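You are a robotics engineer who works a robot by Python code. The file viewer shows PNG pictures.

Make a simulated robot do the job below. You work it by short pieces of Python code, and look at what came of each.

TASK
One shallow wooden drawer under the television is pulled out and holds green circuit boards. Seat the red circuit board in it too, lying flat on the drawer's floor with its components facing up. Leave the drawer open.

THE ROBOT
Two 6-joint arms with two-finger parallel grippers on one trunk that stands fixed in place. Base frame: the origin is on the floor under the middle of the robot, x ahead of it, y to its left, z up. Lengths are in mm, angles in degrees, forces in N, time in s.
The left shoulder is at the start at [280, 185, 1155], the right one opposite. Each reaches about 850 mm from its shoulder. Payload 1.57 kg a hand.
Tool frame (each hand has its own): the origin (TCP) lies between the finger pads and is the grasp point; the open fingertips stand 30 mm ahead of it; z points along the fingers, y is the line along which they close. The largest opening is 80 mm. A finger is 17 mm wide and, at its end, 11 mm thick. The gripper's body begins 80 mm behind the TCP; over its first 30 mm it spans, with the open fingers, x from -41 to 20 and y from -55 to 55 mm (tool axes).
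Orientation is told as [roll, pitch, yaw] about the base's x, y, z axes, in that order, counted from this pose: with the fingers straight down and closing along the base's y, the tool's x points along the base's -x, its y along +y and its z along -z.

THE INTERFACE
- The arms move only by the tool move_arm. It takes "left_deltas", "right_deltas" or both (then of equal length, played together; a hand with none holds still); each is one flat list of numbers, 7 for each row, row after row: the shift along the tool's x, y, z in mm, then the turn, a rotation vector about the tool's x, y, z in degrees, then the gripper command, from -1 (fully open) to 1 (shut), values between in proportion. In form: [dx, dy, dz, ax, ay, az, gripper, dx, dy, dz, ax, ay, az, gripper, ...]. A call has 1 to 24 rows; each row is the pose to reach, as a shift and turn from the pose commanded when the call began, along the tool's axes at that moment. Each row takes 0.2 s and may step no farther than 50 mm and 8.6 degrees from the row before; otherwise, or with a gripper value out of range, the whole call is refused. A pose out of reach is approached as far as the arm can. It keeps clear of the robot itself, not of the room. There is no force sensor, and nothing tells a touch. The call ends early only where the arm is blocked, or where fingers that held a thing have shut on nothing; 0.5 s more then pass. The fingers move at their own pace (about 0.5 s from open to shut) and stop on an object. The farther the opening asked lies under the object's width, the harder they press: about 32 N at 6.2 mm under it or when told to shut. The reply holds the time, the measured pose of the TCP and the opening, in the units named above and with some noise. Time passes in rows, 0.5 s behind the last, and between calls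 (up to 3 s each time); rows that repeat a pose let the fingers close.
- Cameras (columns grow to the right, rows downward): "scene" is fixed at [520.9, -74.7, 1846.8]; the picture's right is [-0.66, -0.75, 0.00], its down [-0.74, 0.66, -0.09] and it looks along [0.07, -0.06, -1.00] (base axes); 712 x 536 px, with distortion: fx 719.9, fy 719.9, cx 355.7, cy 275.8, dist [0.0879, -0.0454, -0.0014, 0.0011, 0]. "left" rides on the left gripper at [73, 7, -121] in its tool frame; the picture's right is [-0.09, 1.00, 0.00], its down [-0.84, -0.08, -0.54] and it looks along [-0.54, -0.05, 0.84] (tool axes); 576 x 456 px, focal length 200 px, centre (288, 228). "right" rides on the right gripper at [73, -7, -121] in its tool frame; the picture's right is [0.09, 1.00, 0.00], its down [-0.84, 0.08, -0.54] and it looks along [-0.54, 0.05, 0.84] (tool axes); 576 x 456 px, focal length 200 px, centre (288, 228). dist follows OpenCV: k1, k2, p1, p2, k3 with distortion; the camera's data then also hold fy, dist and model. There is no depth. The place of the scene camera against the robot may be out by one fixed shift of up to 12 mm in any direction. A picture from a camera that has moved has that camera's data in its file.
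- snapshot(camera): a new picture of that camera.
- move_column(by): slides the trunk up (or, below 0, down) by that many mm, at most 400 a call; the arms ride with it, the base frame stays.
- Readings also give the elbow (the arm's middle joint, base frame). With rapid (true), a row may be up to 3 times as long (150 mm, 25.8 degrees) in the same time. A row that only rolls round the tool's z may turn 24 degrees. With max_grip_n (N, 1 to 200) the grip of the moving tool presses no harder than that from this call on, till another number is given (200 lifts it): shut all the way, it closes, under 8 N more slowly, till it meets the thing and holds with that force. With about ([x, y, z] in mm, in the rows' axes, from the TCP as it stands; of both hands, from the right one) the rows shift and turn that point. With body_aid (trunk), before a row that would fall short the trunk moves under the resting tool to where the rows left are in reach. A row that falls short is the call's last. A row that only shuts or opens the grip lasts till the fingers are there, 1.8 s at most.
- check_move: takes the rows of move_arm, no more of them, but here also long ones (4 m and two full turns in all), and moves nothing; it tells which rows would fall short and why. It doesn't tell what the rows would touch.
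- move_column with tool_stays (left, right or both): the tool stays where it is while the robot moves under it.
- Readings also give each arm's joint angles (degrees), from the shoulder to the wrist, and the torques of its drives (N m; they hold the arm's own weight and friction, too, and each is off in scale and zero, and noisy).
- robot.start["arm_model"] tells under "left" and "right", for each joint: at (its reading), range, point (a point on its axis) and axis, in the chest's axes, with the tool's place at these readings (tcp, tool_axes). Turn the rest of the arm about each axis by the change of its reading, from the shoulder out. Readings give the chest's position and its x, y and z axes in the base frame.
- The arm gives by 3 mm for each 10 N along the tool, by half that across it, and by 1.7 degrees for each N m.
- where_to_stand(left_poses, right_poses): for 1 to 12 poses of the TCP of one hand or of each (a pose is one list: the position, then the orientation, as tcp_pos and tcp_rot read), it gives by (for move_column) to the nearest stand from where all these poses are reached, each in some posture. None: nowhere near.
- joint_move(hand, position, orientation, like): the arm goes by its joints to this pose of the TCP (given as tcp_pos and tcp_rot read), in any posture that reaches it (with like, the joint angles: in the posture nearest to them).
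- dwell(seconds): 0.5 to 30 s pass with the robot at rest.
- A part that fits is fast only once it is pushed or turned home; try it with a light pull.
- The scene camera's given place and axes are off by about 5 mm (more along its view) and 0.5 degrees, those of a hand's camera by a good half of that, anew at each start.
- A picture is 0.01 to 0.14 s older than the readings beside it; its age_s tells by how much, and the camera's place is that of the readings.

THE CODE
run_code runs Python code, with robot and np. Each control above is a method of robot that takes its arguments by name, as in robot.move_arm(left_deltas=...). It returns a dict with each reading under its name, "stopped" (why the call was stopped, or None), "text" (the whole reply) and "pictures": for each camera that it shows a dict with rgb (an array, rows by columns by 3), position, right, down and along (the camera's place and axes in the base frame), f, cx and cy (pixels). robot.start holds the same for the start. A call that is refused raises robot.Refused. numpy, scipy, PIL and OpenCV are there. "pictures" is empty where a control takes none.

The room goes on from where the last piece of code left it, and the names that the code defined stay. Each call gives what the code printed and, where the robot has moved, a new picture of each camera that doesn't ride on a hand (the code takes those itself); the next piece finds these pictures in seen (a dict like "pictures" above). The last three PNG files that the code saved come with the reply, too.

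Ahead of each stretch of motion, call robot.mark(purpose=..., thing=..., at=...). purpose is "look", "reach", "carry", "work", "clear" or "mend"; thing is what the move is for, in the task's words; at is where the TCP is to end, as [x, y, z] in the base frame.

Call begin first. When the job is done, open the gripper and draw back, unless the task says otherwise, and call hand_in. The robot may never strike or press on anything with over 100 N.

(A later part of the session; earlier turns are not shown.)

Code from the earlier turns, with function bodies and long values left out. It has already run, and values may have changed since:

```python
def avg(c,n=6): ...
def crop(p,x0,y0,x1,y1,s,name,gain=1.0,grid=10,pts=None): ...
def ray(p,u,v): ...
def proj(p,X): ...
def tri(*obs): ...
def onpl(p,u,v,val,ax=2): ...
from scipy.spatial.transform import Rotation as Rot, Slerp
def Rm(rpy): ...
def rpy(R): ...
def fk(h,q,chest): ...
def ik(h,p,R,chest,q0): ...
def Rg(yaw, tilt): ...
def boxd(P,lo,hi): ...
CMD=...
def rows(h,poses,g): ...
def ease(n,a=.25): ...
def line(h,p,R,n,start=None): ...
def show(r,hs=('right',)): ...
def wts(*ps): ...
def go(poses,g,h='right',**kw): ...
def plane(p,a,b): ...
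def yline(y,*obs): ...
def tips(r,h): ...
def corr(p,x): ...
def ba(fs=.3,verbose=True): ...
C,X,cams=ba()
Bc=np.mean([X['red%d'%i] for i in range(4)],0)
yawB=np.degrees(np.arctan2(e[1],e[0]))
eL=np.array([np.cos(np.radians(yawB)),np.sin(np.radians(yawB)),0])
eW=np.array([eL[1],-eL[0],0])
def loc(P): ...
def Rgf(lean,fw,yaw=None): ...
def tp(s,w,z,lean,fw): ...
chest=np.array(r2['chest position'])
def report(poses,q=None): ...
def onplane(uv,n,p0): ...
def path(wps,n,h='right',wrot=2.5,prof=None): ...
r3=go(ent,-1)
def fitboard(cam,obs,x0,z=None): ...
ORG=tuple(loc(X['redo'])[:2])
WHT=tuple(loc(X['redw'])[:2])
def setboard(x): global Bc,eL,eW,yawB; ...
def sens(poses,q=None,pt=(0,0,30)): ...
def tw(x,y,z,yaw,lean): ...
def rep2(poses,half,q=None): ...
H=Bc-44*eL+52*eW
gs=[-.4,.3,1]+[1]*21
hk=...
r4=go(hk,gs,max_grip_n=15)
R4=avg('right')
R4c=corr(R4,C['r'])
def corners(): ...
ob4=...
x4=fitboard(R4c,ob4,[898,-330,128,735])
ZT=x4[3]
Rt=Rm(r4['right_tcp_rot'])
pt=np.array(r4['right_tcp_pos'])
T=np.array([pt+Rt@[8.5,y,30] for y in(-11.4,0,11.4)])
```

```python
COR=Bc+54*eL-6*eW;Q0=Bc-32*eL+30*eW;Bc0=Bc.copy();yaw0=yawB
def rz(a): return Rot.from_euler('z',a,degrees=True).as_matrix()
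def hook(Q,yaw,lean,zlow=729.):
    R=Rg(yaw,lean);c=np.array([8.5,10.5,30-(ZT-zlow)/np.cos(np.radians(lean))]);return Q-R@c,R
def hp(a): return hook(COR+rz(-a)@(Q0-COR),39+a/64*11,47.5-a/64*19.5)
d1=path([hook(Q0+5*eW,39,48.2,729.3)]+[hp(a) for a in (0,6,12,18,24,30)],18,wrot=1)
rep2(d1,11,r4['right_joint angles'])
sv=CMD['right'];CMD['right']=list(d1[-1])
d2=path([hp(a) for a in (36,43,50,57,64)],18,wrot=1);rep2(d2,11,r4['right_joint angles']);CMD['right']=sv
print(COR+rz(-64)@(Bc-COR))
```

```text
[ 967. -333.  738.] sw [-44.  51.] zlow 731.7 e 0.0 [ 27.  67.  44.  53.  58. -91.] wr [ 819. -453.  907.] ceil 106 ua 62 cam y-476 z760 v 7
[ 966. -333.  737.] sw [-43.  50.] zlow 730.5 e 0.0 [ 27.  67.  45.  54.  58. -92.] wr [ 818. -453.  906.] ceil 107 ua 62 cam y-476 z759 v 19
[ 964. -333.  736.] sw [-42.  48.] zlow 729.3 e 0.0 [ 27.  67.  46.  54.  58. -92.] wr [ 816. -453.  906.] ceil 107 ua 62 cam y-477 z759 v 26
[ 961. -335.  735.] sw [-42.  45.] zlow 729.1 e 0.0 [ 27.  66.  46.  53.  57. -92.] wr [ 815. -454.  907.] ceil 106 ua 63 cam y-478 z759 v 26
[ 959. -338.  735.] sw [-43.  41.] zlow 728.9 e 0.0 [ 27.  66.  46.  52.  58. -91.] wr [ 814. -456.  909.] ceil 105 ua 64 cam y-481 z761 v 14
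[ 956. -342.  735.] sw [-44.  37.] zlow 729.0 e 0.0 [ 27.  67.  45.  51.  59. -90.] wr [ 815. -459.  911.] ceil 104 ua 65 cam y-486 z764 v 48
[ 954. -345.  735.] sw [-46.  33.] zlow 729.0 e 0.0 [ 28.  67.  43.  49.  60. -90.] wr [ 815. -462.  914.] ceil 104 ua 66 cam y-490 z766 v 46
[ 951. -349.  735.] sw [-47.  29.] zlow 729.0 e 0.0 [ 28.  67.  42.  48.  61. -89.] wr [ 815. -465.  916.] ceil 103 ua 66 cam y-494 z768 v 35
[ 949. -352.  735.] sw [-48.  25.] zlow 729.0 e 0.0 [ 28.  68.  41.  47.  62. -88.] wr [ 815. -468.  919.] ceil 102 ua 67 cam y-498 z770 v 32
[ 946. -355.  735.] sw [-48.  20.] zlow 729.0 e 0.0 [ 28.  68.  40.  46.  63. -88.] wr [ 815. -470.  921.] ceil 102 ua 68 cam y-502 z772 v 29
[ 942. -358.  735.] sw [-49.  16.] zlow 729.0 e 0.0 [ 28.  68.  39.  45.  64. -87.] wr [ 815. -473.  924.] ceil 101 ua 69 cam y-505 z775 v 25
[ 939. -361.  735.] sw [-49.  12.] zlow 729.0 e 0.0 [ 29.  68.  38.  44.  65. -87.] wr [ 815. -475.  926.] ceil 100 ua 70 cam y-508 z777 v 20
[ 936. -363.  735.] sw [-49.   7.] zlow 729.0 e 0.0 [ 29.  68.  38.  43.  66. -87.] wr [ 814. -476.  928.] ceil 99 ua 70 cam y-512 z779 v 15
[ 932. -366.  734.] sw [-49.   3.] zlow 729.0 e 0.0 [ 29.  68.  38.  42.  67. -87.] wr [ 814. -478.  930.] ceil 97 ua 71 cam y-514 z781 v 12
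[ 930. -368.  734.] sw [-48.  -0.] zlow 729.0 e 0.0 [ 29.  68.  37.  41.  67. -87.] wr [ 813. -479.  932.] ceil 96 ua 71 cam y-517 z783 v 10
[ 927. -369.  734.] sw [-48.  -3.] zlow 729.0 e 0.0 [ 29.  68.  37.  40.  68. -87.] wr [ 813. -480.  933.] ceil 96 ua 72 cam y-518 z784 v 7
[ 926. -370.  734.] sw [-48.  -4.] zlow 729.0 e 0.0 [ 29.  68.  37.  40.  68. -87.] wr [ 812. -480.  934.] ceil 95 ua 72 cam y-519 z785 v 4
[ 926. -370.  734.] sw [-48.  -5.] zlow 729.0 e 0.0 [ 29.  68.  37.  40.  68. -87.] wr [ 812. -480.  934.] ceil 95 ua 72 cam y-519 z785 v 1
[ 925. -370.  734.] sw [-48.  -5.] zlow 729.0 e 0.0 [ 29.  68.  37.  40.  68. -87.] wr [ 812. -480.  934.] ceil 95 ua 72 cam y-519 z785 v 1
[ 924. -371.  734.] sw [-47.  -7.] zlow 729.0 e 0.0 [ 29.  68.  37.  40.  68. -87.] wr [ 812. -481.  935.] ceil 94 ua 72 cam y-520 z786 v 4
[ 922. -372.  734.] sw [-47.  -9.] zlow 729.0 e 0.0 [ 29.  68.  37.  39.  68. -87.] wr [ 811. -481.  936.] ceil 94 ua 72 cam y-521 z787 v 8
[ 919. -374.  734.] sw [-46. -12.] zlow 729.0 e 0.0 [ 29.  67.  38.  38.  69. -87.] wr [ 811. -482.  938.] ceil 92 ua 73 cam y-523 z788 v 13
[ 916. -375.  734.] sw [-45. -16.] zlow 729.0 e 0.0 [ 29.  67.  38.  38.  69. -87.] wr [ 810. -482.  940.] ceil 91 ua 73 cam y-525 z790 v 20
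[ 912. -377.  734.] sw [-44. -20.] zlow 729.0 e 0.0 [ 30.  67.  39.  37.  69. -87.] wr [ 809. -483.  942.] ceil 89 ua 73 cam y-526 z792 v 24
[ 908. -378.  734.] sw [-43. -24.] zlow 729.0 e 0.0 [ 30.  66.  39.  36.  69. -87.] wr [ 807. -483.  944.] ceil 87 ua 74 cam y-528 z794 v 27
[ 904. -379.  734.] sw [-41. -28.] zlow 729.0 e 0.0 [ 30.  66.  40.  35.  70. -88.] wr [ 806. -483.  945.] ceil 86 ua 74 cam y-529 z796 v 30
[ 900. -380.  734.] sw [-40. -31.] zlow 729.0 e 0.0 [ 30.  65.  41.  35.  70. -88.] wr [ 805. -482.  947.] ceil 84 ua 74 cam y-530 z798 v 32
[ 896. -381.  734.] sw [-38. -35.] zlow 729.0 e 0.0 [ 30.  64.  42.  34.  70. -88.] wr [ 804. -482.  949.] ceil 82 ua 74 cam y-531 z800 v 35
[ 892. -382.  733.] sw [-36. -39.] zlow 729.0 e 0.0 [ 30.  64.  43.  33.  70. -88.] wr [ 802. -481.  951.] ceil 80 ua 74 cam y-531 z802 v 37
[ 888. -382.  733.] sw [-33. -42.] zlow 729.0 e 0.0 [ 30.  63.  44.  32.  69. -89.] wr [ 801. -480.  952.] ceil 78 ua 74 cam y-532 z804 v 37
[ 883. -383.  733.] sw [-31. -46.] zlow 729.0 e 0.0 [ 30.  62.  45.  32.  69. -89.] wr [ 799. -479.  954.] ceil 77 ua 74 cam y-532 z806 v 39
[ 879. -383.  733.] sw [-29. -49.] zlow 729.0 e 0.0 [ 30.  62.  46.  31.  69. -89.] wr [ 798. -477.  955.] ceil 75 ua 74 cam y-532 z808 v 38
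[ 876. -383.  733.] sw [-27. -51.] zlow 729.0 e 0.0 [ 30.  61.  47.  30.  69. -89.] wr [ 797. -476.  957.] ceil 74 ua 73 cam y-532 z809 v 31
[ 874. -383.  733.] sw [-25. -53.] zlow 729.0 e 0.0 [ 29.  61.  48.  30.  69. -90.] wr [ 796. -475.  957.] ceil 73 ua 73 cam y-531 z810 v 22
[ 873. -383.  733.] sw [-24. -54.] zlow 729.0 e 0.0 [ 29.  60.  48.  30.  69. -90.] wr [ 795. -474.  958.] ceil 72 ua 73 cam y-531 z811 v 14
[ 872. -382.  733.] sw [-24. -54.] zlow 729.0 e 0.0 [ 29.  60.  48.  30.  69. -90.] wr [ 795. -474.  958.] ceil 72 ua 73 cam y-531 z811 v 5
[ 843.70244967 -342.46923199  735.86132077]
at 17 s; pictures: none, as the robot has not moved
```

```python
d1=path([hook(Q0+5*eW,39,48.2,729.3)]+[hp(a) for a in (0,6,12,18,24,30)],15,wrot=1)
robot.mark(purpose='mend',thing='red circuit board',at=[float(x) for x in d1[-1][0].round()])
r5=go(d1,1)
R5=avg('right');R5c=corr(R5,C['r'])
setboard(np.r_[(COR+rz(-30)@(Bc0-COR))[:2],yaw0-30])
print(proj(R5c,corners()))
crop(R5,230,110,470,270,5,'b.png',1.8,pts=proj(R5c,corners()))
```

```text
t 20.6 stopped None chest [280.9, 0.8, 885.4]
right [912.8, -382.4, 758.8] [-0.2, -38.6, 44.4] 0.9 [29.0, 67.8, 0.0, 37.1, 40.1, 67.9, -86.6] [0.01, -17.37, -0.15, -4.42, -0.06, 0.01, 0.03] cmd [ 912.4 -383.1  757.8] [  0.  -38.4  44.2]
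[[361.83398196 158.57255471]
 [421.29343138 209.07651561]
 [355.41264905 225.1316938 ]
 [289.92571658 194.82586753]]
at 21 s; pictures: scene, b.png
```

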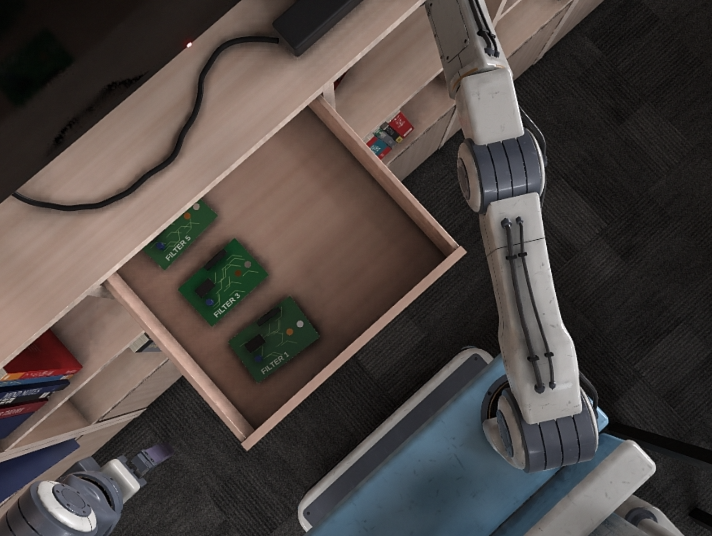

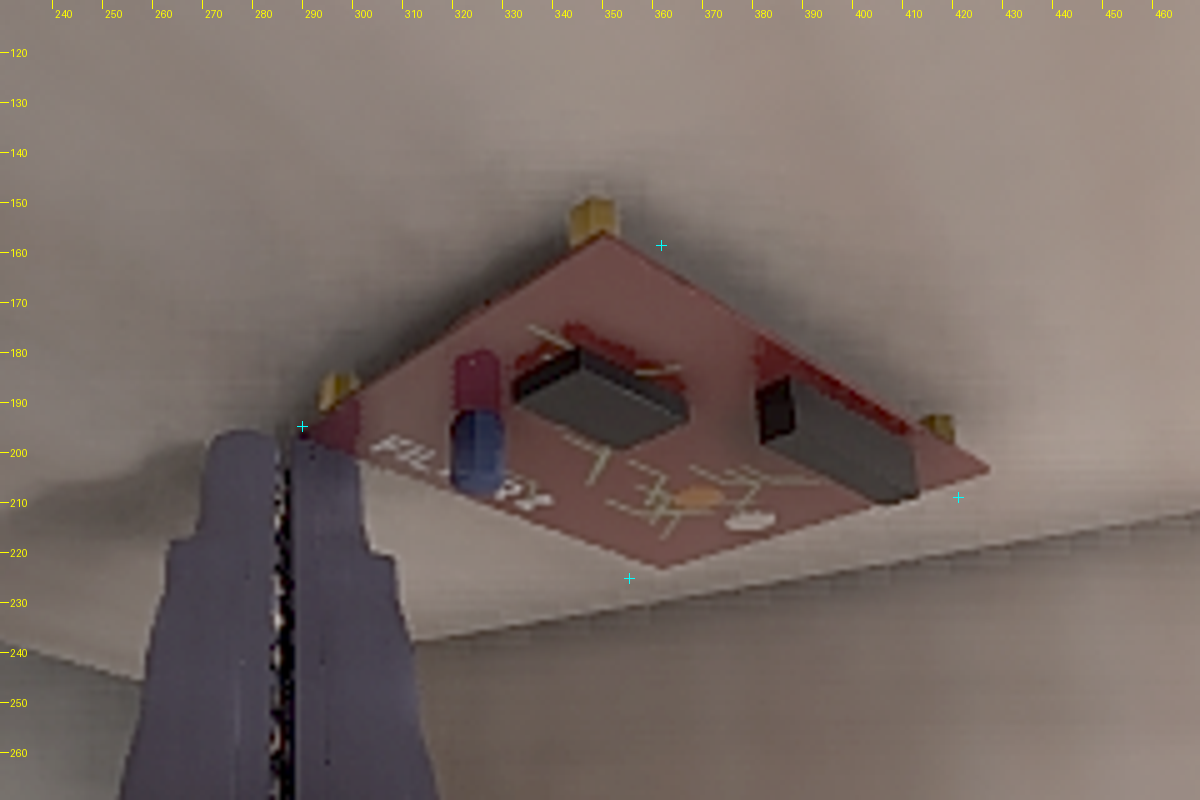

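```python
ob5=[((-45,-30),(350.8,156.3)),((45,-30),(428,203.4)),((-45,30),(288.5,197.2)),((45,30),(362,223.4)),(ORG,(369.2,209)),(WHT,(379.6,213.5))]
x5=fitboard(R5c,ob5,[875,-340,100,735]);setboard(x5)
Rt=Rm(r5['right_tcp_rot']);pt=np.array(r5['right_tcp_pos'])
T=np.array([pt+Rt@[8.5,10.5,z] for z in(30,26,22)]);print(T,loc(T))
Qc=CMD['right'][0]+CMD['right'][1]@[8.5,10.5,30-(ZT-729)/np.cos(np.radians(38.4))];print(loc(Qc))
COR=Bc+62*eL-3*eW;Bc0=Bc.copy();yaw0=yawB
def hp(a): return hook(COR+rz(-a)@(Qc-COR),44.2+a/40*6,38.4-a/40*10.4)
d2=path([hp(a) for a in (8,16,24,32,40)],14,wrot=1);rep2(d2,11,r5['right_joint angles'])
print(COR+rz(-40)@(Bc-COR),yaw0-40)
```

```text
fit [ 874.1 -346.2  104.8  735.5] [-0.3  0.2  0.1  0.6  0.1 -0.8 -0.   0.1 -0.1 -0.2  0.3  0.1]
[[ 914.1692641  -366.50962279  730.02290793]
 [ 912.37652613 -368.24565898  733.14897078]
 [ 910.58378816 -369.98169518  736.27503362]] [[-29.85869233  33.55831262  -5.83841284]
 [-31.07778081  31.38080158  -2.71235   ]
 [-32.2968693   29.20329053   0.41371285]]
[-3.30690740e+01  2.81916745e+01  3.85418756e-03]
[ 925. -371.  734.] sw [-37.  43.] zlow 729.0 e 0.0 [ 29.  68.  37.  40.  68. -87.] wr [ 812. -481.  935.] ceil 95 ua 72 cam y-520 z785 v 4
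[ 922. -372.  734.] sw [-37.  40.] zlow 729.0 e 0.0 [ 29.  68.  38.  39.  68. -87.] wr [ 811. -482.  936.] ceil 94 ua 73 cam y-521 z786 v 12
[ 918. -374.  734.] sw [-39.  36.] zlow 729.0 e 0.0 [ 29.  67.  38.  39.  68. -87.] wr [ 809. -483.  937.] ceil 92 ua 73 cam y-524 z788 v 24
[ 912. -377.  734.] sw [-40.  29.] zlow 729.0 e 0.0 [ 30.  66.  39.  38.  69. -88.] wr [ 807. -484.  940.] ceil 90 ua 74 cam y-527 z791 v 39
[ 906. -380.  734.] sw [-40.  22.] zlow 729.0 e 0.0 [ 30.  66.  40.  37.  69. -88.] wr [ 804. -485.  942.] ceil 88 ua 75 cam y-529 z793 v 48
[ 900. -382.  734.] sw [-41.  16.] zlow 729.0 e 0.0 [ 30.  65.  42.  36.  69. -89.] wr [ 801. -486.  945.] ceil 86 ua 76 cam y-532 z796 v 54
[ 893. -383.  734.] sw [-41.   9.] zlow 729.0 e 0.0 [ 30.  64.  44.  35.  69. -89.] wr [ 798. -486.  947.] ceil 83 ua 76 cam y-533 z798 v 57
[ 887. -384.  734.] sw [-40.   2.] zlow 729.0 e 0.0 [ 30.  62.  46.  34.  69. -90.] wr [ 795. -485.  949.] ceil 81 ua 77 cam y-534 z801 v 61
[ 880. -385.  733.] sw [-39.  -4.] zlow 729.0 e 0.0 [ 30.  61.  48.  33.  68. -91.] wr [ 792. -484.  952.] ceil 79 ua 77 cam y-535 z803 v 64
[ 873. -385.  733.] sw [-38. -11.] zlow 729.0 e 0.0 [ 30.  60.  50.  32.  68. -91.] wr [ 789. -482.  954.] ceil 77 ua 77 cam y-535 z806 v 63
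[ 867. -385.  733.] sw [-36. -17.] zlow 729.0 e 0.0 [ 30.  59.  52.  31.  67. -92.] wr [ 786. -480.  956.] ceil 75 ua 77 cam y-535 z808 v 61
[ 862. -385.  733.] sw [-34. -22.] zlow 729.0 e 0.0 [ 30.  58.  53.  31.  67. -92.] wr [ 784. -478.  957.] ceil 74 ua 77 cam y-534 z810 v 46
[ 859. -385.  733.] sw [-33. -24.] zlow 729.0 e 0.0 [ 30.  58.  54.  30.  67. -92.] wr [ 782. -477.  958.] ceil 73 ua 76 cam y-534 z811 v 28
[ 858. -385.  733.] sw [-33. -25.] zlow 729.0 e 0.0 [ 30.  57.  54.  30.  67. -92.] wr [ 782. -477.  958.] ceil 73 ua 76 cam y-533 z811 v 9
[ 831.66084592 -344.46699853  735.86132077] 64.83696521243617
at 21 s; pictures: none, as the robot has not moved
```

```python
COR=Bc+70*eL-4*eW
def hp(a): return hook(COR+rz(-a)@(Qc-COR),44.2+a/40*6,38.4-a/40*10.4,728.6)
d2=path([hp(a) for a in (8,16,24,32,40)],18,wrot=1)
robot.mark(purpose='mend',thing='red circuit board',at=[float(x) for x in d2[-1][0].round()])
r6=go(d2,1)
R6=avg('right');R6c=corr(R6,C['r']);S6=avg('scene')
setboard(np.r_[(COR+rz(-40)@(Bc0-COR))[:2],yaw0-40]);print(Bc,yawB)
crop(R6,230,110,470,270,5,'b.png',1.8,pts=proj(R6c,corners()))
crop(S6,310,10,440,130,8,'a.png',1.4,pts=proj(cams['S'],corners()))
```

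```text
t 24.5 stopped None chest [281.0, 0.8, 885.3]
right [842.3, -395.7, 759.1] [-0.1, -28.2, 50.0] 0.8 [30.6, 55.8, 0.0, 57.5, 31.0, 65.0, -93.5] [-0.32, -18.31, -0.13, -4.45, 0.46, -0.08, -0.05] cmd [ 843.9 -395.4  759.1] [  0.  -28.   50.2]
[ 826.14916985 -344.65580887  735.86132077] 64.83696521243617
at 25 s; pictures: scene, b.png, a.png
```

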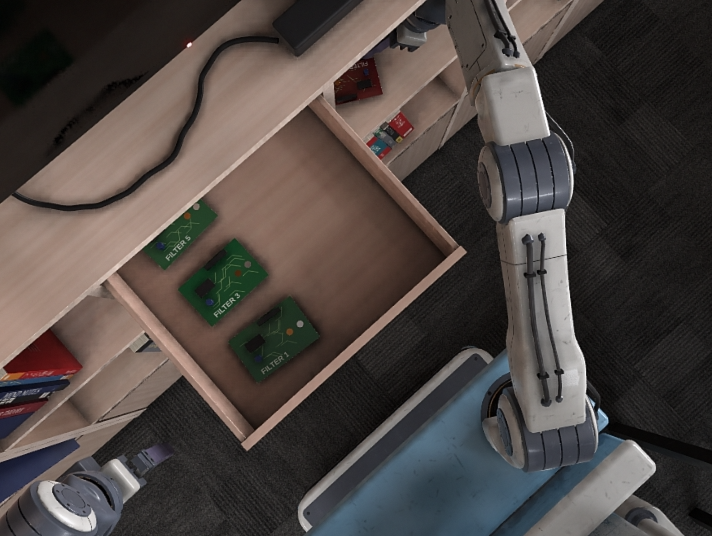

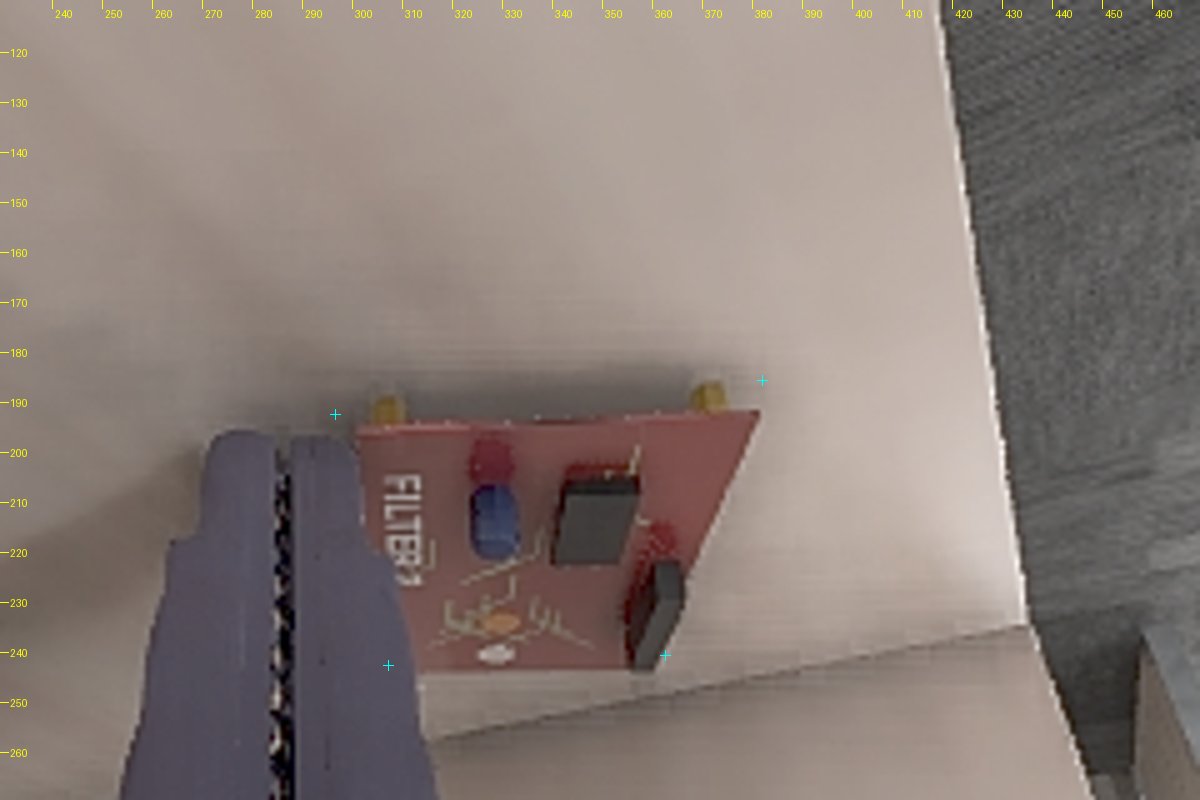

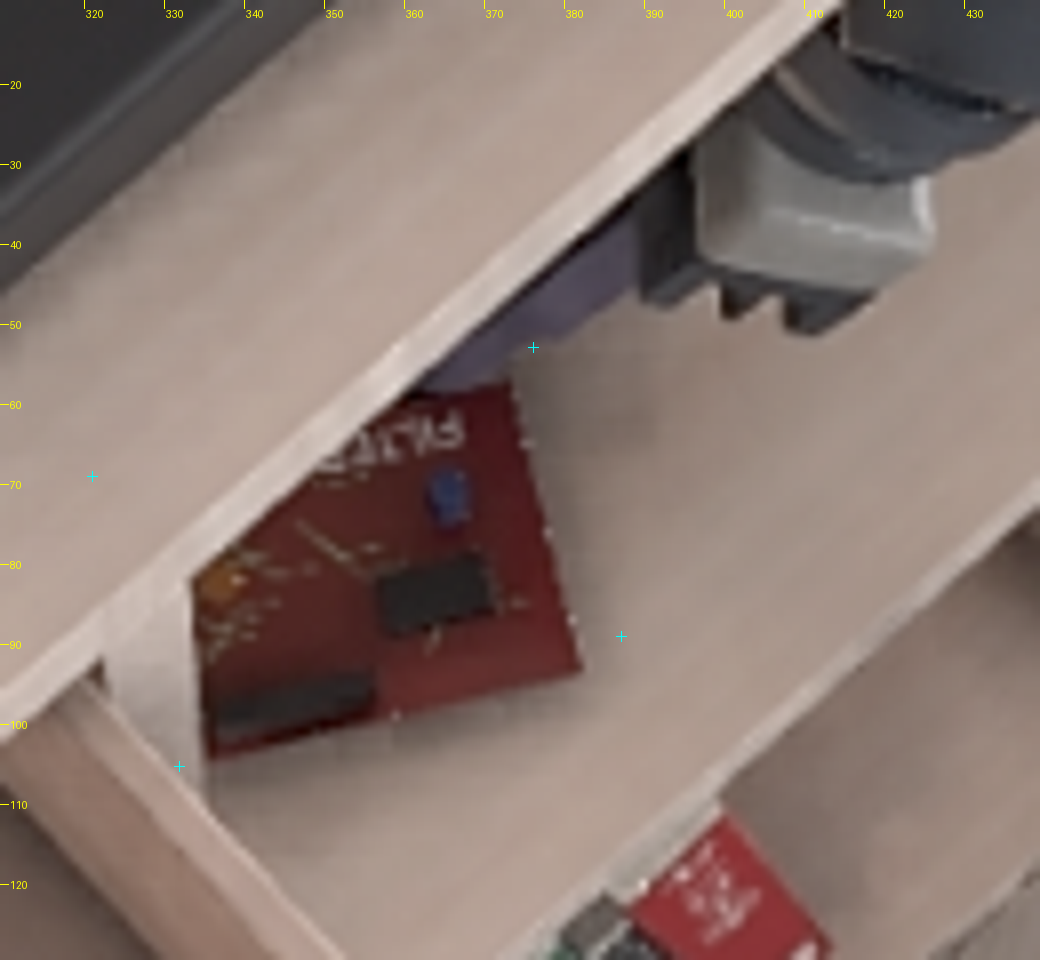

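```python
ob6=[((-45,-30),(381.7,192)),((-45,30),(299.6,195.5)),(ORG,(329.4,233.9)),(WHT,(328.8,240.3))]
fitboard(R6c,ob6,[826,-340,65,735]);ZT=735.6;x6=fitboard(R6c,ob6,[826,-340,65],ZT);setboard(x6)
fitboard(cams['S'],[((-45,-30),(382.3,93.3)),((-45,30),(373,57)),(ORG,(337,82))],[826,-340,65],ZT)
print('right wall',onpl(cams['R0'],234.5,190,750,0),onpl(cams['R0'],230.3,277,726),onpl(cams['S'],490.5,24,750,0))
g1=path([tw(*(Bc-47*eL+41*eW)[:2],741,52,28),tw(*(Bc-57*eL+22*eW)[:2],744,56,27),tp(-57,3,743,26,0),tp(-42,0,741,26,0),tp(-20,0,737.5,26,0),tp(-3,0,734.5,26,0)],22,wrot=1)
rep2(g1,51,r6['right_joint angles'])
```

```text
fit [ 829.1 -339.4   62.3  735.6] [ 0.1 -0.1 -0.   0.3 -0.  -0.2 -0.1 -0.2]
fit [ 829.1 -339.4   62.3] [ 0.1 -0.1 -0.   0.3 -0.  -0.2 -0.1 -0.2]
fit [ 827.5 -336.8   61.9] [-0.   0.1  0.2 -0.2 -0.2  0.2]
right wall [ 750.  -567.3  569.1] [1104.3 -568.5  726. ] [ 750.  -564.8  728.7]
[ 853. -385.  733.] sw [-30.  42.] zlow 728.9 e 0.0 [ 31.  56.  56.  31.  66. -93.] wr [ 776. -477.  958.] ceil 74 ua 78 cam y-534 z811 v 5
[ 852. -387.  734.] sw [-32.  43.] zlow 730.0 e 0.0 [ 31.  56.  56.  30.  66. -93.] wr [ 776. -480.  959.] ceil 73 ua 78 cam y-537 z812 v 13
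[ 851. -391.  736.] sw [-35.  44.] zlow 731.6 e 0.0 [ 31.  57.  55.  30.  67. -94.] wr [ 775. -483.  961.] ceil 73 ua 80 cam y-540 z814 v 20
[ 849. -395.  738.] sw [-40.  44.] zlow 733.6 e 0.0 [ 32.  57.  54.  30.  68. -94.] wr [ 774. -488.  963.] ceil 72 ua 82 cam y-545 z816 v 22
[ 846. -399.  740.] sw [-45.  43.] zlow 735.8 e 0.0 [ 32.  57.  54.  30.  69. -95.] wr [ 772. -493.  965.] ceil 72 ua 84 cam y-550 z818 v 12
[ 842. -400.  742.] sw [-48.  39.] zlow 737.6 e 0.0 [ 32.  56.  55.  30.  69. -96.] wr [ 769. -495.  967.] ceil 71 ua 85 cam y-552 z820 v 26
[ 835. -400.  743.] sw [-51.  33.] zlow 739.0 e 0.0 [ 33.  55.  56.  30.  69. -97.] wr [ 764. -495.  969.] ceil 70 ua 86 cam y-553 z822 v 49
[ 827. -400.  744.] sw [-55.  26.] zlow 739.9 e 0.0 [ 33.  54.  58.  29.  69. -99.] wr [ 760. -496.  970.] ceil 70 ua 87 cam y-554 z824 v 49
[ 820. -400.  744.] sw [-58.  20.] zlow 740.1 e 0.0 [  33.   54.   59.   29.   70. -101.] wr [ 756. -496.  971.] ceil 70 ua 88 cam y-556 z825 v 33
[ 812. -397.  744.] sw [-59.  11.] zlow 739.8 e 0.0 [  33.   53.   60.   28.   71. -103.] wr [ 754. -495.  972.] ceil 70 ua 88 cam y-555 z826 v 30
[ 806. -393.  743.] sw [-58.   4.] zlow 739.4 e 0.0 [  33.   53.   61.   28.   71. -105.] wr [ 753. -492.  972.] ceil 70 ua 87 cam y-553 z826 v 29
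[ 806. -388.  743.] sw [-54.   2.] zlow 738.8 e 0.0 [  33.   52.   62.   28.   70. -105.] wr [ 754. -487.  972.] ceil 70 ua 85 cam y-548 z826 v 25
[ 808. -380.  742.] sw [-46.   1.] zlow 737.9 e 0.0 [  32.   52.   63.   28.   70. -105.] wr [ 756. -479.  971.] ceil 69 ua 82 cam y-540 z825 v 21
[ 811. -374.  741.] sw [-39.  -0.] zlow 736.8 e 0.0 [  31.   52.   64.   28.   69. -105.] wr [ 759. -473.  970.] ceil 69 ua 80 cam y-534 z824 v 15
[ 814. -368.  740.] sw [-32.  -0.] zlow 735.8 e 0.0 [  30.   52.   64.   28.   68. -104.] wr [ 762. -467.  969.] ceil 68 ua 77 cam y-528 z823 v 6
[ 817. -362.  738.] sw [-25.  -0.] zlow 734.7 e 0.0 [  30.   52.   64.   28.   68. -104.] wr [ 765. -461.  968.] ceil 67 ua 74 cam y-522 z822 v 4
[ 820. -356.  737.] sw [-19.   0.] zlow 733.5 e 0.0 [  29.   52.   64.   28.   68. -103.] wr [ 768. -455.  966.] ceil 67 ua 71 cam y-516 z820 v 3
[ 823. -351.  736.] sw [-13.   0.] zlow 732.6 e 0.0 [  28.   52.   64.   28.   67. -103.] wr [ 771. -450.  965.] ceil 66 ua 69 cam y-511 z819 v 2
[ 825. -347.  736.] sw [-9.  0.] zlow 731.8 e 0.0 [  28.   52.   64.   28.   67. -102.] wr [ 773. -446.  965.] ceil 66 ua 67 cam y-507 z819 v 2
[ 827. -344.  735.] sw [-5.  0.] zlow 731.2 e 0.0 [  28.   52.   64.   29.   67. -102.] wr [ 775. -443.  964.] ceil 66 ua 66 cam y-504 z818 v 2
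[ 827. -343.  735.] sw [-4. -0.] zlow 730.9 e 0.0 [  27.   52.   64.   29.   67. -102.] wr [ 775. -442.  964.] ceil 66 ua 65 cam y-503 z818 v 1
[ 828. -342.  734.] sw [-3. -0.] zlow 730.8 e 0.0 [  27.   52.   64.   29.   66. -102.] wr [ 776. -441.  964.] ceil 66 ua 65 cam y-502 z818 v 0
at 25 s; pictures: none, as the robot has not moved
```

```python
g1=path([tw(*(Bc-38*eL+44*eW)[:2],740,50,27.5),tw(*(Bc-47*eL+36*eW)[:2],746,51,26.5),tw(*(Bc-52*eL+18*eW)[:2],747.5,54,25.5),tw(*(Bc-50*eL+3*eW)[:2],747,58,25),tp(-36,0,744,25,0),tp(-19,0,739,25,0),tp(-3,0,734.5,25,0)],20,wrot=1)
rep2(g1,51,r6['right_joint angles'])
gs=[1]*6+[.4,-.3]+[-1]*12
robot.mark(purpose='reach',thing='red circuit board',at=[float(x) for x in g1[-1][0].round()])
r7=go(g1,gs)
R7=avg('right');R7c=corr(R7,C['r'])
crop(R7,200,130,380,280,7,'b.png',1.6,pts=proj(R7c,corners()))
```

```text
[ 853. -385.  733.] sw [-30.  42.] zlow 729.1 e 0.0 [ 31.  56.  56.  31.  66. -93.] wr [ 776. -477.  958.] ceil 74 ua 78 cam y-534 z811 v 5
[ 853. -387.  735.] sw [-31.  43.] zlow 730.6 e 0.0 [ 31.  56.  56.  30.  66. -93.] wr [ 776. -479.  960.] ceil 73 ua 78 cam y-536 z813 v 12
[ 852. -390.  737.] sw [-34.  44.] zlow 732.9 e 0.0 [ 31.  56.  55.  30.  67. -93.] wr [ 776. -481.  963.] ceil 71 ua 79 cam y-539 z816 v 16
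[ 850. -393.  740.] sw [-38.  44.] zlow 735.9 e 0.0 [ 31.  56.  55.  30.  67. -93.] wr [ 775. -484.  966.] ceil 69 ua 80 cam y-541 z819 v 12
[ 846. -396.  743.] sw [-42.  41.] zlow 739.5 e 0.0 [ 32.  56.  55.  29.  68. -93.] wr [ 772. -485.  970.] ceil 66 ua 81 cam y-544 z824 v 33
[ 839. -398.  746.] sw [-47.  36.] zlow 742.2 e 0.0 [ 32.  55.  57.  29.  68. -94.] wr [ 767. -486.  974.] ceil 64 ua 82 cam y-546 z828 v 56
[ 832. -397.  747.] sw [-50.  29.] zlow 743.2 e 0.0 [ 32.  53.  59.  28.  68. -95.] wr [ 763. -485.  976.] ceil 64 ua 83 cam y-546 z830 v 59
[ 824. -395.  747.] sw [-51.  22.] zlow 743.8 e 0.0 [ 32.  52.  61.  28.  67. -96.] wr [ 758. -484.  977.] ceil 64 ua 83 cam y-545 z831 v 58
[ 817. -392.  747.] sw [-52.  14.] zlow 743.8 e 0.0 [ 32.  51.  63.  28.  67. -98.] wr [ 754. -482.  978.] ceil 65 ua 83 cam y-544 z832 v 49
[ 810. -388.  747.] sw [-52.   6.] zlow 743.6 e 0.0 [  32.   50.   65.   27.   67. -100.] wr [ 751. -478.  978.] ceil 65 ua 83 cam y-541 z833 v 48
[ 809. -383.  747.] sw [-48.   2.] zlow 743.1 e 0.0 [  32.   50.   65.   27.   68. -102.] wr [ 753. -475.  978.] ceil 65 ua 82 cam y-538 z832 v 3
[ 810. -376.  745.] sw [-41.   1.] zlow 741.7 e 0.0 [  31.   51.   64.   27.   69. -103.] wr [ 759. -471.  976.] ceil 63 ua 79 cam y-534 z831 v 34
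[ 813. -369.  743.] sw [-34.  -0.] zlow 739.9 e 0.0 [  30.   51.   64.   27.   69. -103.] wr [ 763. -465.  975.] ceil 63 ua 76 cam y-528 z829 v 11
[ 816. -363.  741.] sw [-27.  -0.] zlow 737.9 e 0.0 [  30.   51.   64.   27.   68. -103.] wr [ 766. -459.  973.] ceil 63 ua 73 cam y-522 z827 v 6
[ 820. -357.  739.] sw [-20.  -0.] zlow 735.8 e 0.0 [  29.   51.   64.   27.   68. -102.] wr [ 770. -453.  970.] ceil 63 ua 71 cam y-516 z825 v 7
[ 823. -352.  738.] sw [-14.   0.] zlow 734.0 e 0.0 [  28.   51.   64.   27.   67. -102.] wr [ 772. -447.  969.] ceil 63 ua 68 cam y-510 z823 v 5
[ 825. -348.  736.] sw [-9.  0.] zlow 732.6 e 0.0 [  28.   52.   64.   27.   67. -101.] wr [ 775. -443.  967.] ceil 64 ua 66 cam y-506 z822 v 5
[ 826. -344.  735.] sw [-6. -0.] zlow 731.7 e 0.0 [  27.   52.   64.   27.   67. -101.] wr [ 776. -440.  966.] ceil 64 ua 65 cam y-503 z821 v 4
[ 827. -343.  735.] sw [-4.  0.] zlow 731.1 e 0.0 [  27.   52.   64.   27.   66. -101.] wr [ 777. -438.  966.] ceil 64 ua 64 cam y-501 z820 v 2
[ 828. -342.  734.] sw [-3.  0.] zlow 730.9 e 0.0 [  27.   52.   64.   27.   66. -101.] wr [ 778. -437.  966.] ceil 64 ua 64 cam y-500 z820 v 1
t 28.7 stopped None chest [281.0, 0.8, 885.3]
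right [821.4, -352.6, 763.1] [-0.1, -24.8, 62.3] 80.3 [26.9, 51.5, 0.0, 64.5, 27.4, 66.1, -101.0] [-0.59, -17.82, -0.05, -4.38, 0.38, -0.01, 0.01] cmd [ 821.8 -353.3  761.7] [ -0.  -25.   62.3]
at 29 s; pictures: scene, b.png
```

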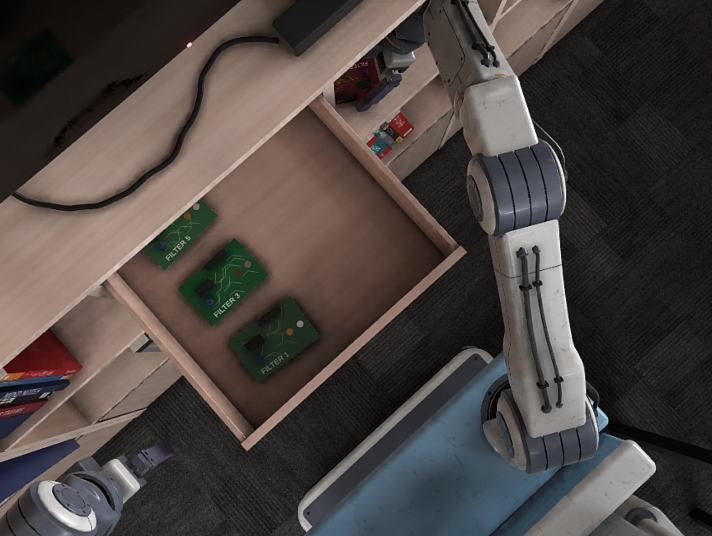

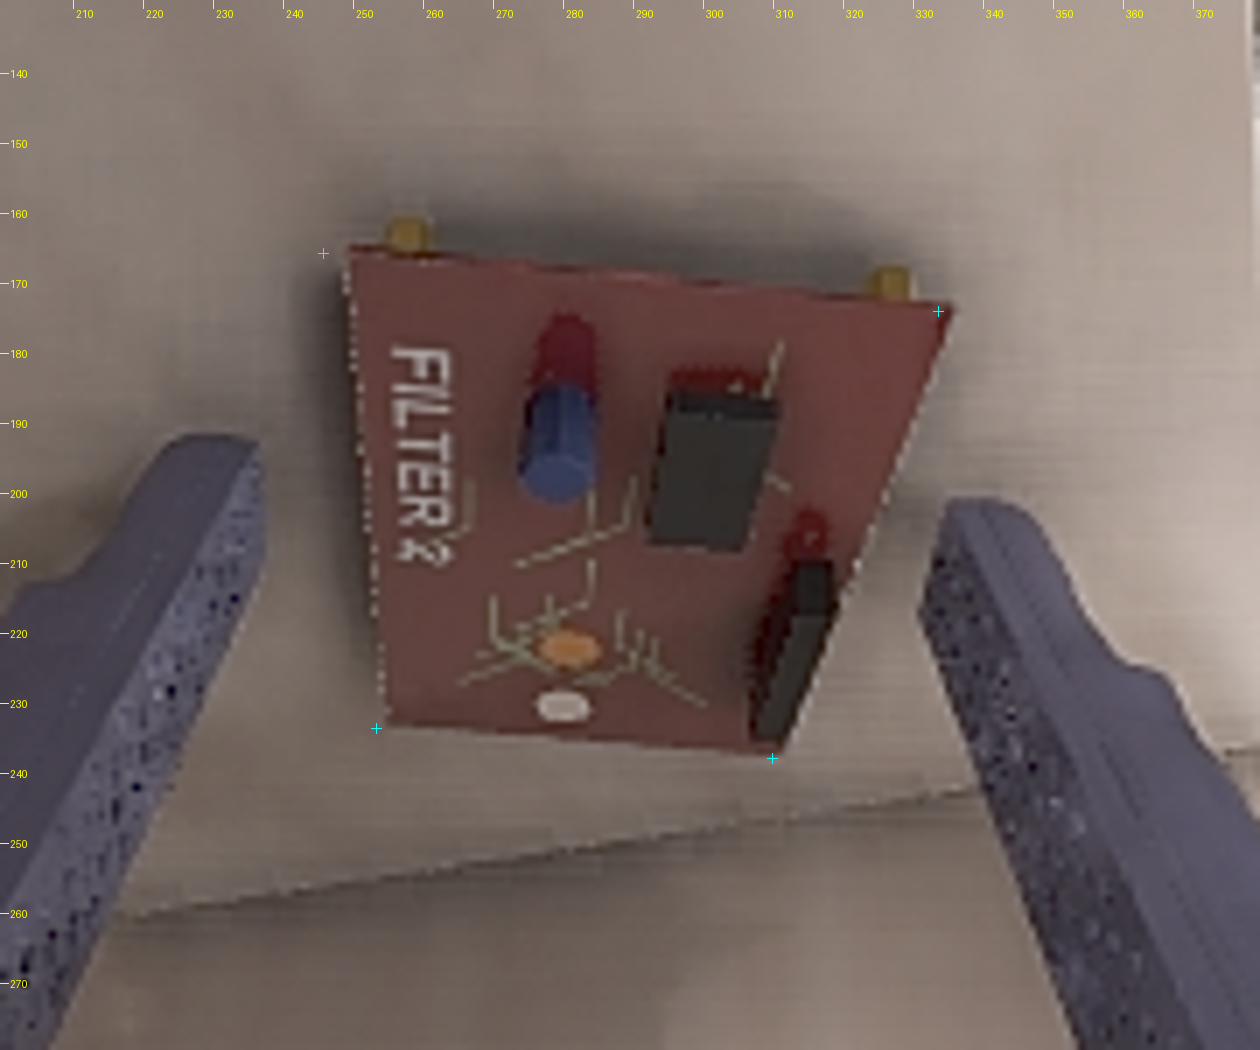

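```python
ob7=[((-45,-30),(335.9,173.9)),((-45,30),(248.2,165.6)),((45,30),(254.3,233.2)),((45,-30),(311,237.5)),(ORG,(280.8,222.1)),(WHT,(280,230.5))]
x7=fitboard(R7c,ob7,[826,-340,65,735]);setboard(x7)
g2=line('right',*tp(-2,0,731.2,25,0),3)
g2+= [g2[-1]]*2
robot.mark(purpose='reach',thing='red circuit board',at=[float(x) for x in g2[-1][0].round()])
r8=go(g2,[-1,-1,-1,1,1],max_grip_n=15)
R8=avg('right');R8c=corr(R8,C['r'])
crop(R8,200,130,380,280,7,'b.png',1.6,pts=proj(R8c,corners()))
```

```text
fit [ 827.8 -338.7   62.1  735.2] [-0.   0.   0.  -0.2  0.4  0.1  0.   0.2 -0.2 -0.  -0.2 -0. ]
t 30.9 stopped None chest [281.0, 0.8, 885.3]
right [819.1, -352.8, 758.8] [-0.1, -24.8, 62.3] 59.3 [26.8, 51.4, 0.0, 65.3, 27.6, 65.4, -101.3] [-0.3, -16.91, -0.05, -4.78, 0.24, 0.07, 0.01] cmd [ 820.9 -351.7  758.4] [ -0.  -25.   62.1]
at 31 s; pictures: scene, b.png
```

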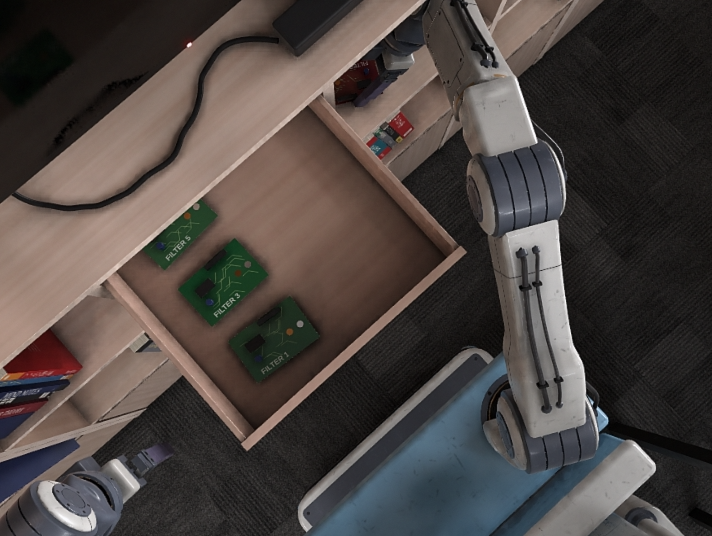

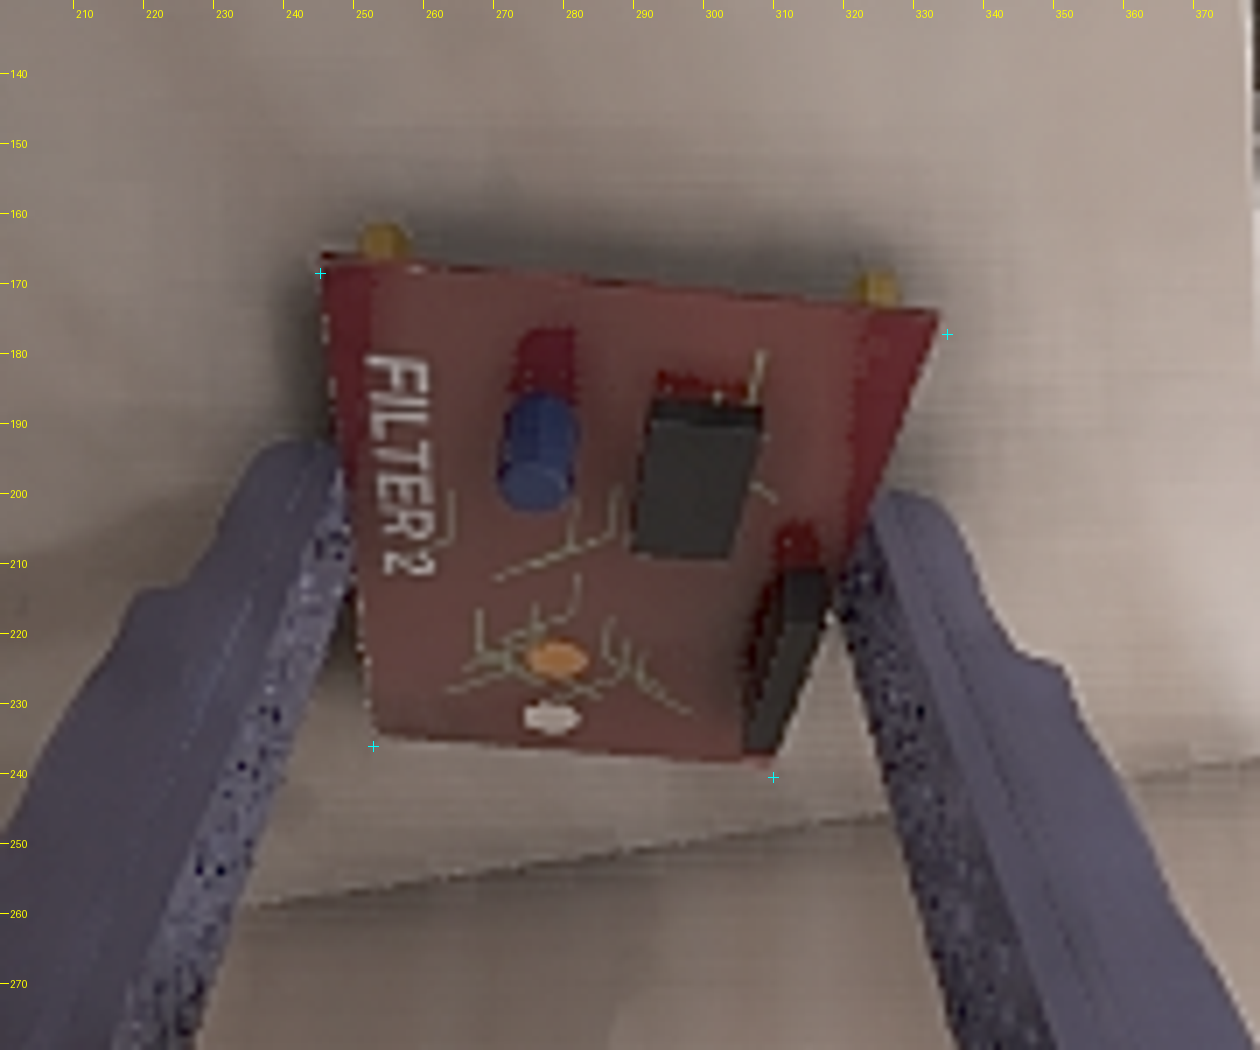

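```python
pG,RG=CMD['right'][0].copy(),CMD['right'][1].copy()
l1=path([(pG+[-4,-2,7],RG),(pG+[-28,-12,15],RG)],6)
rep2(l1,41,r8['right_joint angles'])
robot.mark(purpose='carry',thing='red circuit board',at=[float(x) for x in l1[-1][0].round()])
r9=go(l1,1)
R9=avg('right');R9c=corr(R9,C['r'])
crop(R9,200,130,380,280,7,'b.png',1.6)
```

```text
[ 826. -341.  734.] sw [-3. -1.] zlow 730.2 e 0.0 [  27.   51.   65.   28.   66. -101.] wr [ 775. -436.  965.] ceil 64 ua 64 cam y-499 z819 v 16
[ 822. -343.  739.] sw [-6. -3.] zlow 735.3 e 0.0 [  27.   50.   66.   28.   66. -101.] wr [ 771. -438.  970.] ceil 62 ua 65 cam y-501 z825 v 44
[ 816. -345.  742.] sw [-11.  -7.] zlow 738.8 e 0.0 [  28.   49.   67.   28.   66. -102.] wr [ 766. -441.  973.] ceil 61 ua 67 cam y-504 z828 v 49
[ 809. -348.  745.] sw [-17. -12.] zlow 741.3 e 0.0 [  28.   48.   69.   28.   66. -103.] wr [ 759. -443.  976.] ceil 62 ua 69 cam y-507 z831 v 53
[ 802. -351.  746.] sw [-23. -17.] zlow 742.5 e 0.0 [  29.   47.   71.   28.   65. -104.] wr [ 751. -447.  977.] ceil 64 ua 72 cam y-510 z832 v 51
[ 799. -352.  746.] sw [-26. -19.] zlow 742.6 e 0.0 [  29.   47.   72.   28.   65. -104.] wr [ 748. -448.  977.] ceil 65 ua 73 cam y-511 z832 v 19
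t 32.7 stopped None chest [281.0, 0.8, 885.3]
right [792.6, -363.2, 773.5] [-0.1, -24.8, 62.3] 59.3 [29.2, 46.7, 0.0, 71.6, 27.7, 65.0, -104.1] [-0.33, -16.64, 0.02, -4.82, 0.31, 0.13, -0.02] cmd [ 792.9 -363.7  773.4] [ -0.  -25.   62.1]
at 33 s; pictures: scene, b.png
```

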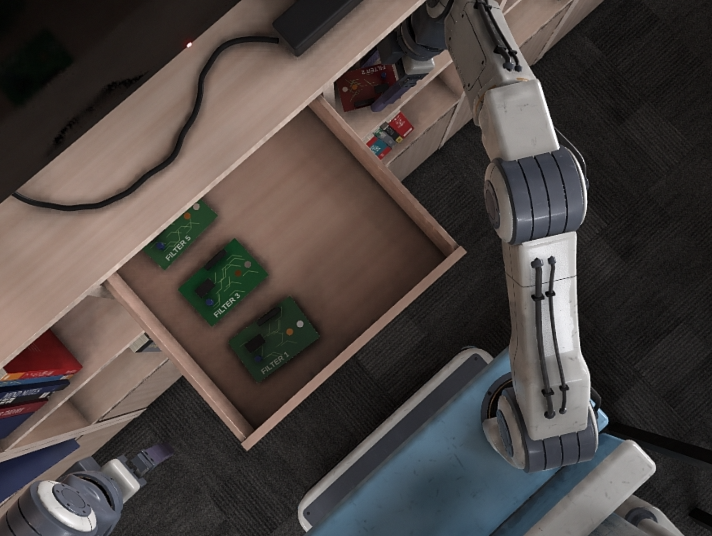

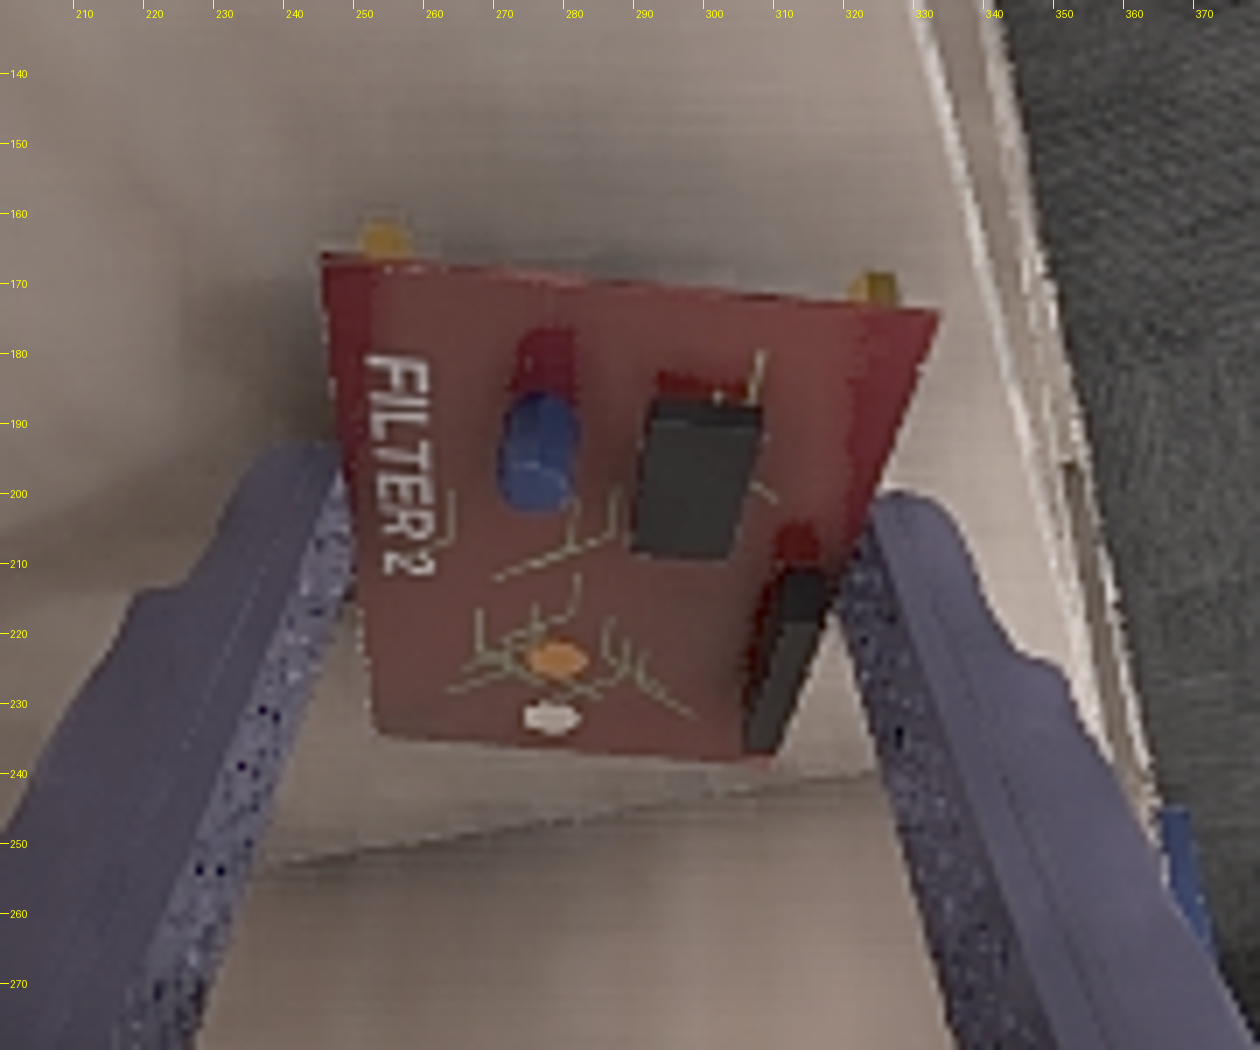

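```python
def W(x,y,z,yaw): return np.array([x,y,z],float),Rg(yaw,25)
cw=[W(745,-375,779,63),W(680,-382,815,66),W(650,-380,920,72),W(635,-365,1050,80),W(630,-315,1112,85),W(632,-235,1120,88),W(638,-165,1106,90),W(640,-150,1070,90),W(640,-150,1032,90)]
c_=path(cw,24,wrot=.5)
q=r9['right_joint angles']
for p,R in c_:
    q,e=ik('right',p,R,chest,q);P=fk('right',q,chest)[0]
    bc=p+R@RG.T@(np.r_[Bc[:2],735.4]-pG);Q=R@RG.T
    B=np.array([bc+Q@(s*eL+w*eW)+[0,0,z] for s in np.linspace(-45,45,7) for w in(-45,0,45) for z in(-9.6,10)])
    arm=np.vstack([P[1]+np.linspace(0,1,30)[:,None]*(P[3]-P[1]),P[5]+np.linspace(0,1.4,30)[:,None]*(P[4]-P[5]),P[5]+np.linspace(0,.65,10)[:,None]*(p-P[5])])
    print(p.round(),'e %.1f'%e,q.round(),'board-wall %d'%boxd(B,[511,-230,972],[760,-218,1051]).min(),'board-shelf %d'%boxd(B,[750,-900,0],[1100,900,726]).min(),'arm-drawer %d'%boxd(arm,[511,-230,972],[760,93,1051]).min(),'arm-top %d'%boxd(arm,[750,-900,1053.6],[1100,400,1069]).min())
print(robot.check_move(right_deltas=rows('right',c_,1))['text'])
print('inner wall',onpl(cams['S'],455,249,1046),onpl(cams['S'],317,97,1046),onpl(cams['S'],447,256,975),onpl(cams['S'],308,105,975))
```

```text
[ 790. -365.  773.] e 0.0 [  30.   46.    0.   73.   28.   65. -105.] board-wall 220 board-shelf 14 arm-drawer 74 arm-top 66
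[ 780. -367.  774.] e 0.0 [  30.   45.    0.   75.   28.   64. -106.] board-wall 220 board-shelf 15 arm-drawer 77 arm-top 70
[ 765. -371.  776.] e 0.0 [  32.   43.    0.   78.   28.   63. -108.] board-wall 219 board-shelf 16 arm-drawer 83 arm-top 76
[ 745. -375.  779.] e 0.0 [  33.   40.    0.   83.   28.   63. -111.] board-wall 217 board-shelf 20 arm-drawer 92 arm-top 85
[ 717. -379.  788.] e 0.0 [  35.   36.    0.   88.   28.   63. -114.] board-wall 210 board-shelf 29 arm-drawer 106 arm-top 96
[ 687. -382.  808.] e 0.0 [  38.   32.    0.   93.   27.   64. -117.] board-wall 194 board-shelf 49 arm-drawer 122 arm-top 111
[ 670. -382.  835.] e 0.0 [  39.   28.    0.   93.   26.   68. -118.] board-wall 170 board-shelf 77 arm-drawer 134 arm-top 117
[ 659. -381.  872.] e 0.0 [  40.   25.    0.   91.   24.   75. -118.] board-wall 138 board-shelf 116 arm-drawer 144 arm-top 119
[ 651. -380.  911.] e 0.0 [  40.   22.    0.   87.   23.   82. -117.] board-wall 108 board-shelf 157 arm-drawer 152 arm-top 118
[ 646. -379.  949.] e 0.0 [  40.   21.    0.   81.   23.   89. -117.] board-wall 86 board-shelf 195 arm-drawer 156 arm-top 117
[ 641. -375.  987.] e 0.0 [  40.   20.    0.   75.   22.   96. -116.] board-wall 76 board-shelf 234 arm-drawer 158 arm-top 116
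[ 637. -370. 1024.] e 0.0 [  40.   20.    0.   67.   23.  104. -115.] board-wall 72 board-shelf 271 arm-drawer 156 arm-top 122
[ 634. -362. 1058.] e 0.0 [  39.   21.    0.   59.   23.  111. -113.] board-wall 66 board-shelf 306 arm-drawer 153 arm-top 135
[ 631. -341. 1094.] e 7.4 [  37.   20.    0.   55.   24.  115. -111.] board-wall 47 board-shelf 341 arm-drawer 155 arm-top 156
[ 630. -312. 1113.] e 14.1 [  33.   16.    0.   57.   25.  115. -109.] board-wall 34 board-shelf 361 arm-drawer 162 arm-top 168
[ 631. -275. 1118.] e 9.6 [  28.   15.    0.   58.   25.  115. -105.] board-wall 34 board-shelf 366 arm-drawer 156 arm-top 170
[ 632. -236. 1120.] e 2.5 [  23.   13.    0.   58.   26.  115. -101.] board-wall 36 board-shelf 368 arm-drawer 145 arm-top 170
[ 635. -195. 1116.] e 0.0 [ 17.  12.   0.  61.  26. 112. -97.] board-wall 32 board-shelf 364 arm-drawer 136 arm-top 165
[ 638. -166. 1106.] e 0.0 [ 12.  10.   0.  66.  26. 108. -95.] board-wall 31 board-shelf 354 arm-drawer 126 arm-top 156
[ 640. -152. 1083.] e 0.0 [ 10.   8.   0.  73.  25. 102. -95.] board-wall 35 board-shelf 330 arm-drawer 103 arm-top 139
[ 640. -150. 1060.] e 0.0 [ 10.   7.   0.  79.  25.  98. -97.] board-wall 37 board-shelf 308 arm-drawer 80 arm-top 126
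[ 640. -150. 1045.] e 0.0 [ 10.   7.   0.  82.  25.  95. -98.] board-wall 37 board-shelf 293 arm-drawer 65 arm-top 119
[ 640. -150. 1035.] e 0.0 [ 10.   6.   0.  84.  25.  93. -99.] board-wall 37 board-shelf 284 arm-drawer 55 arm-top 116
[ 640. -150. 1032.] e 0.0 [ 10.   6.   0.  85.  25.  93. -99.] board-wall 37 board-shelf 281 arm-drawer 52 arm-top 115
right hand would fall short: row 14, 15, 16, 17 (row 14: joint 5 at its end (1 is at the shoulder); short by 15.0 mm and 1.0 degrees; another posture of the arm reaches the last pose; with body_aid the robot looks for a place from which the rows are in reach)
inner wall [ 522.  -222.4 1046. ] [ 752.2 -222.7 1046. ] [ 522.4 -223.2  975. ] [ 773.  -221.6  975. ]
at 33 s; pictures: scene
```

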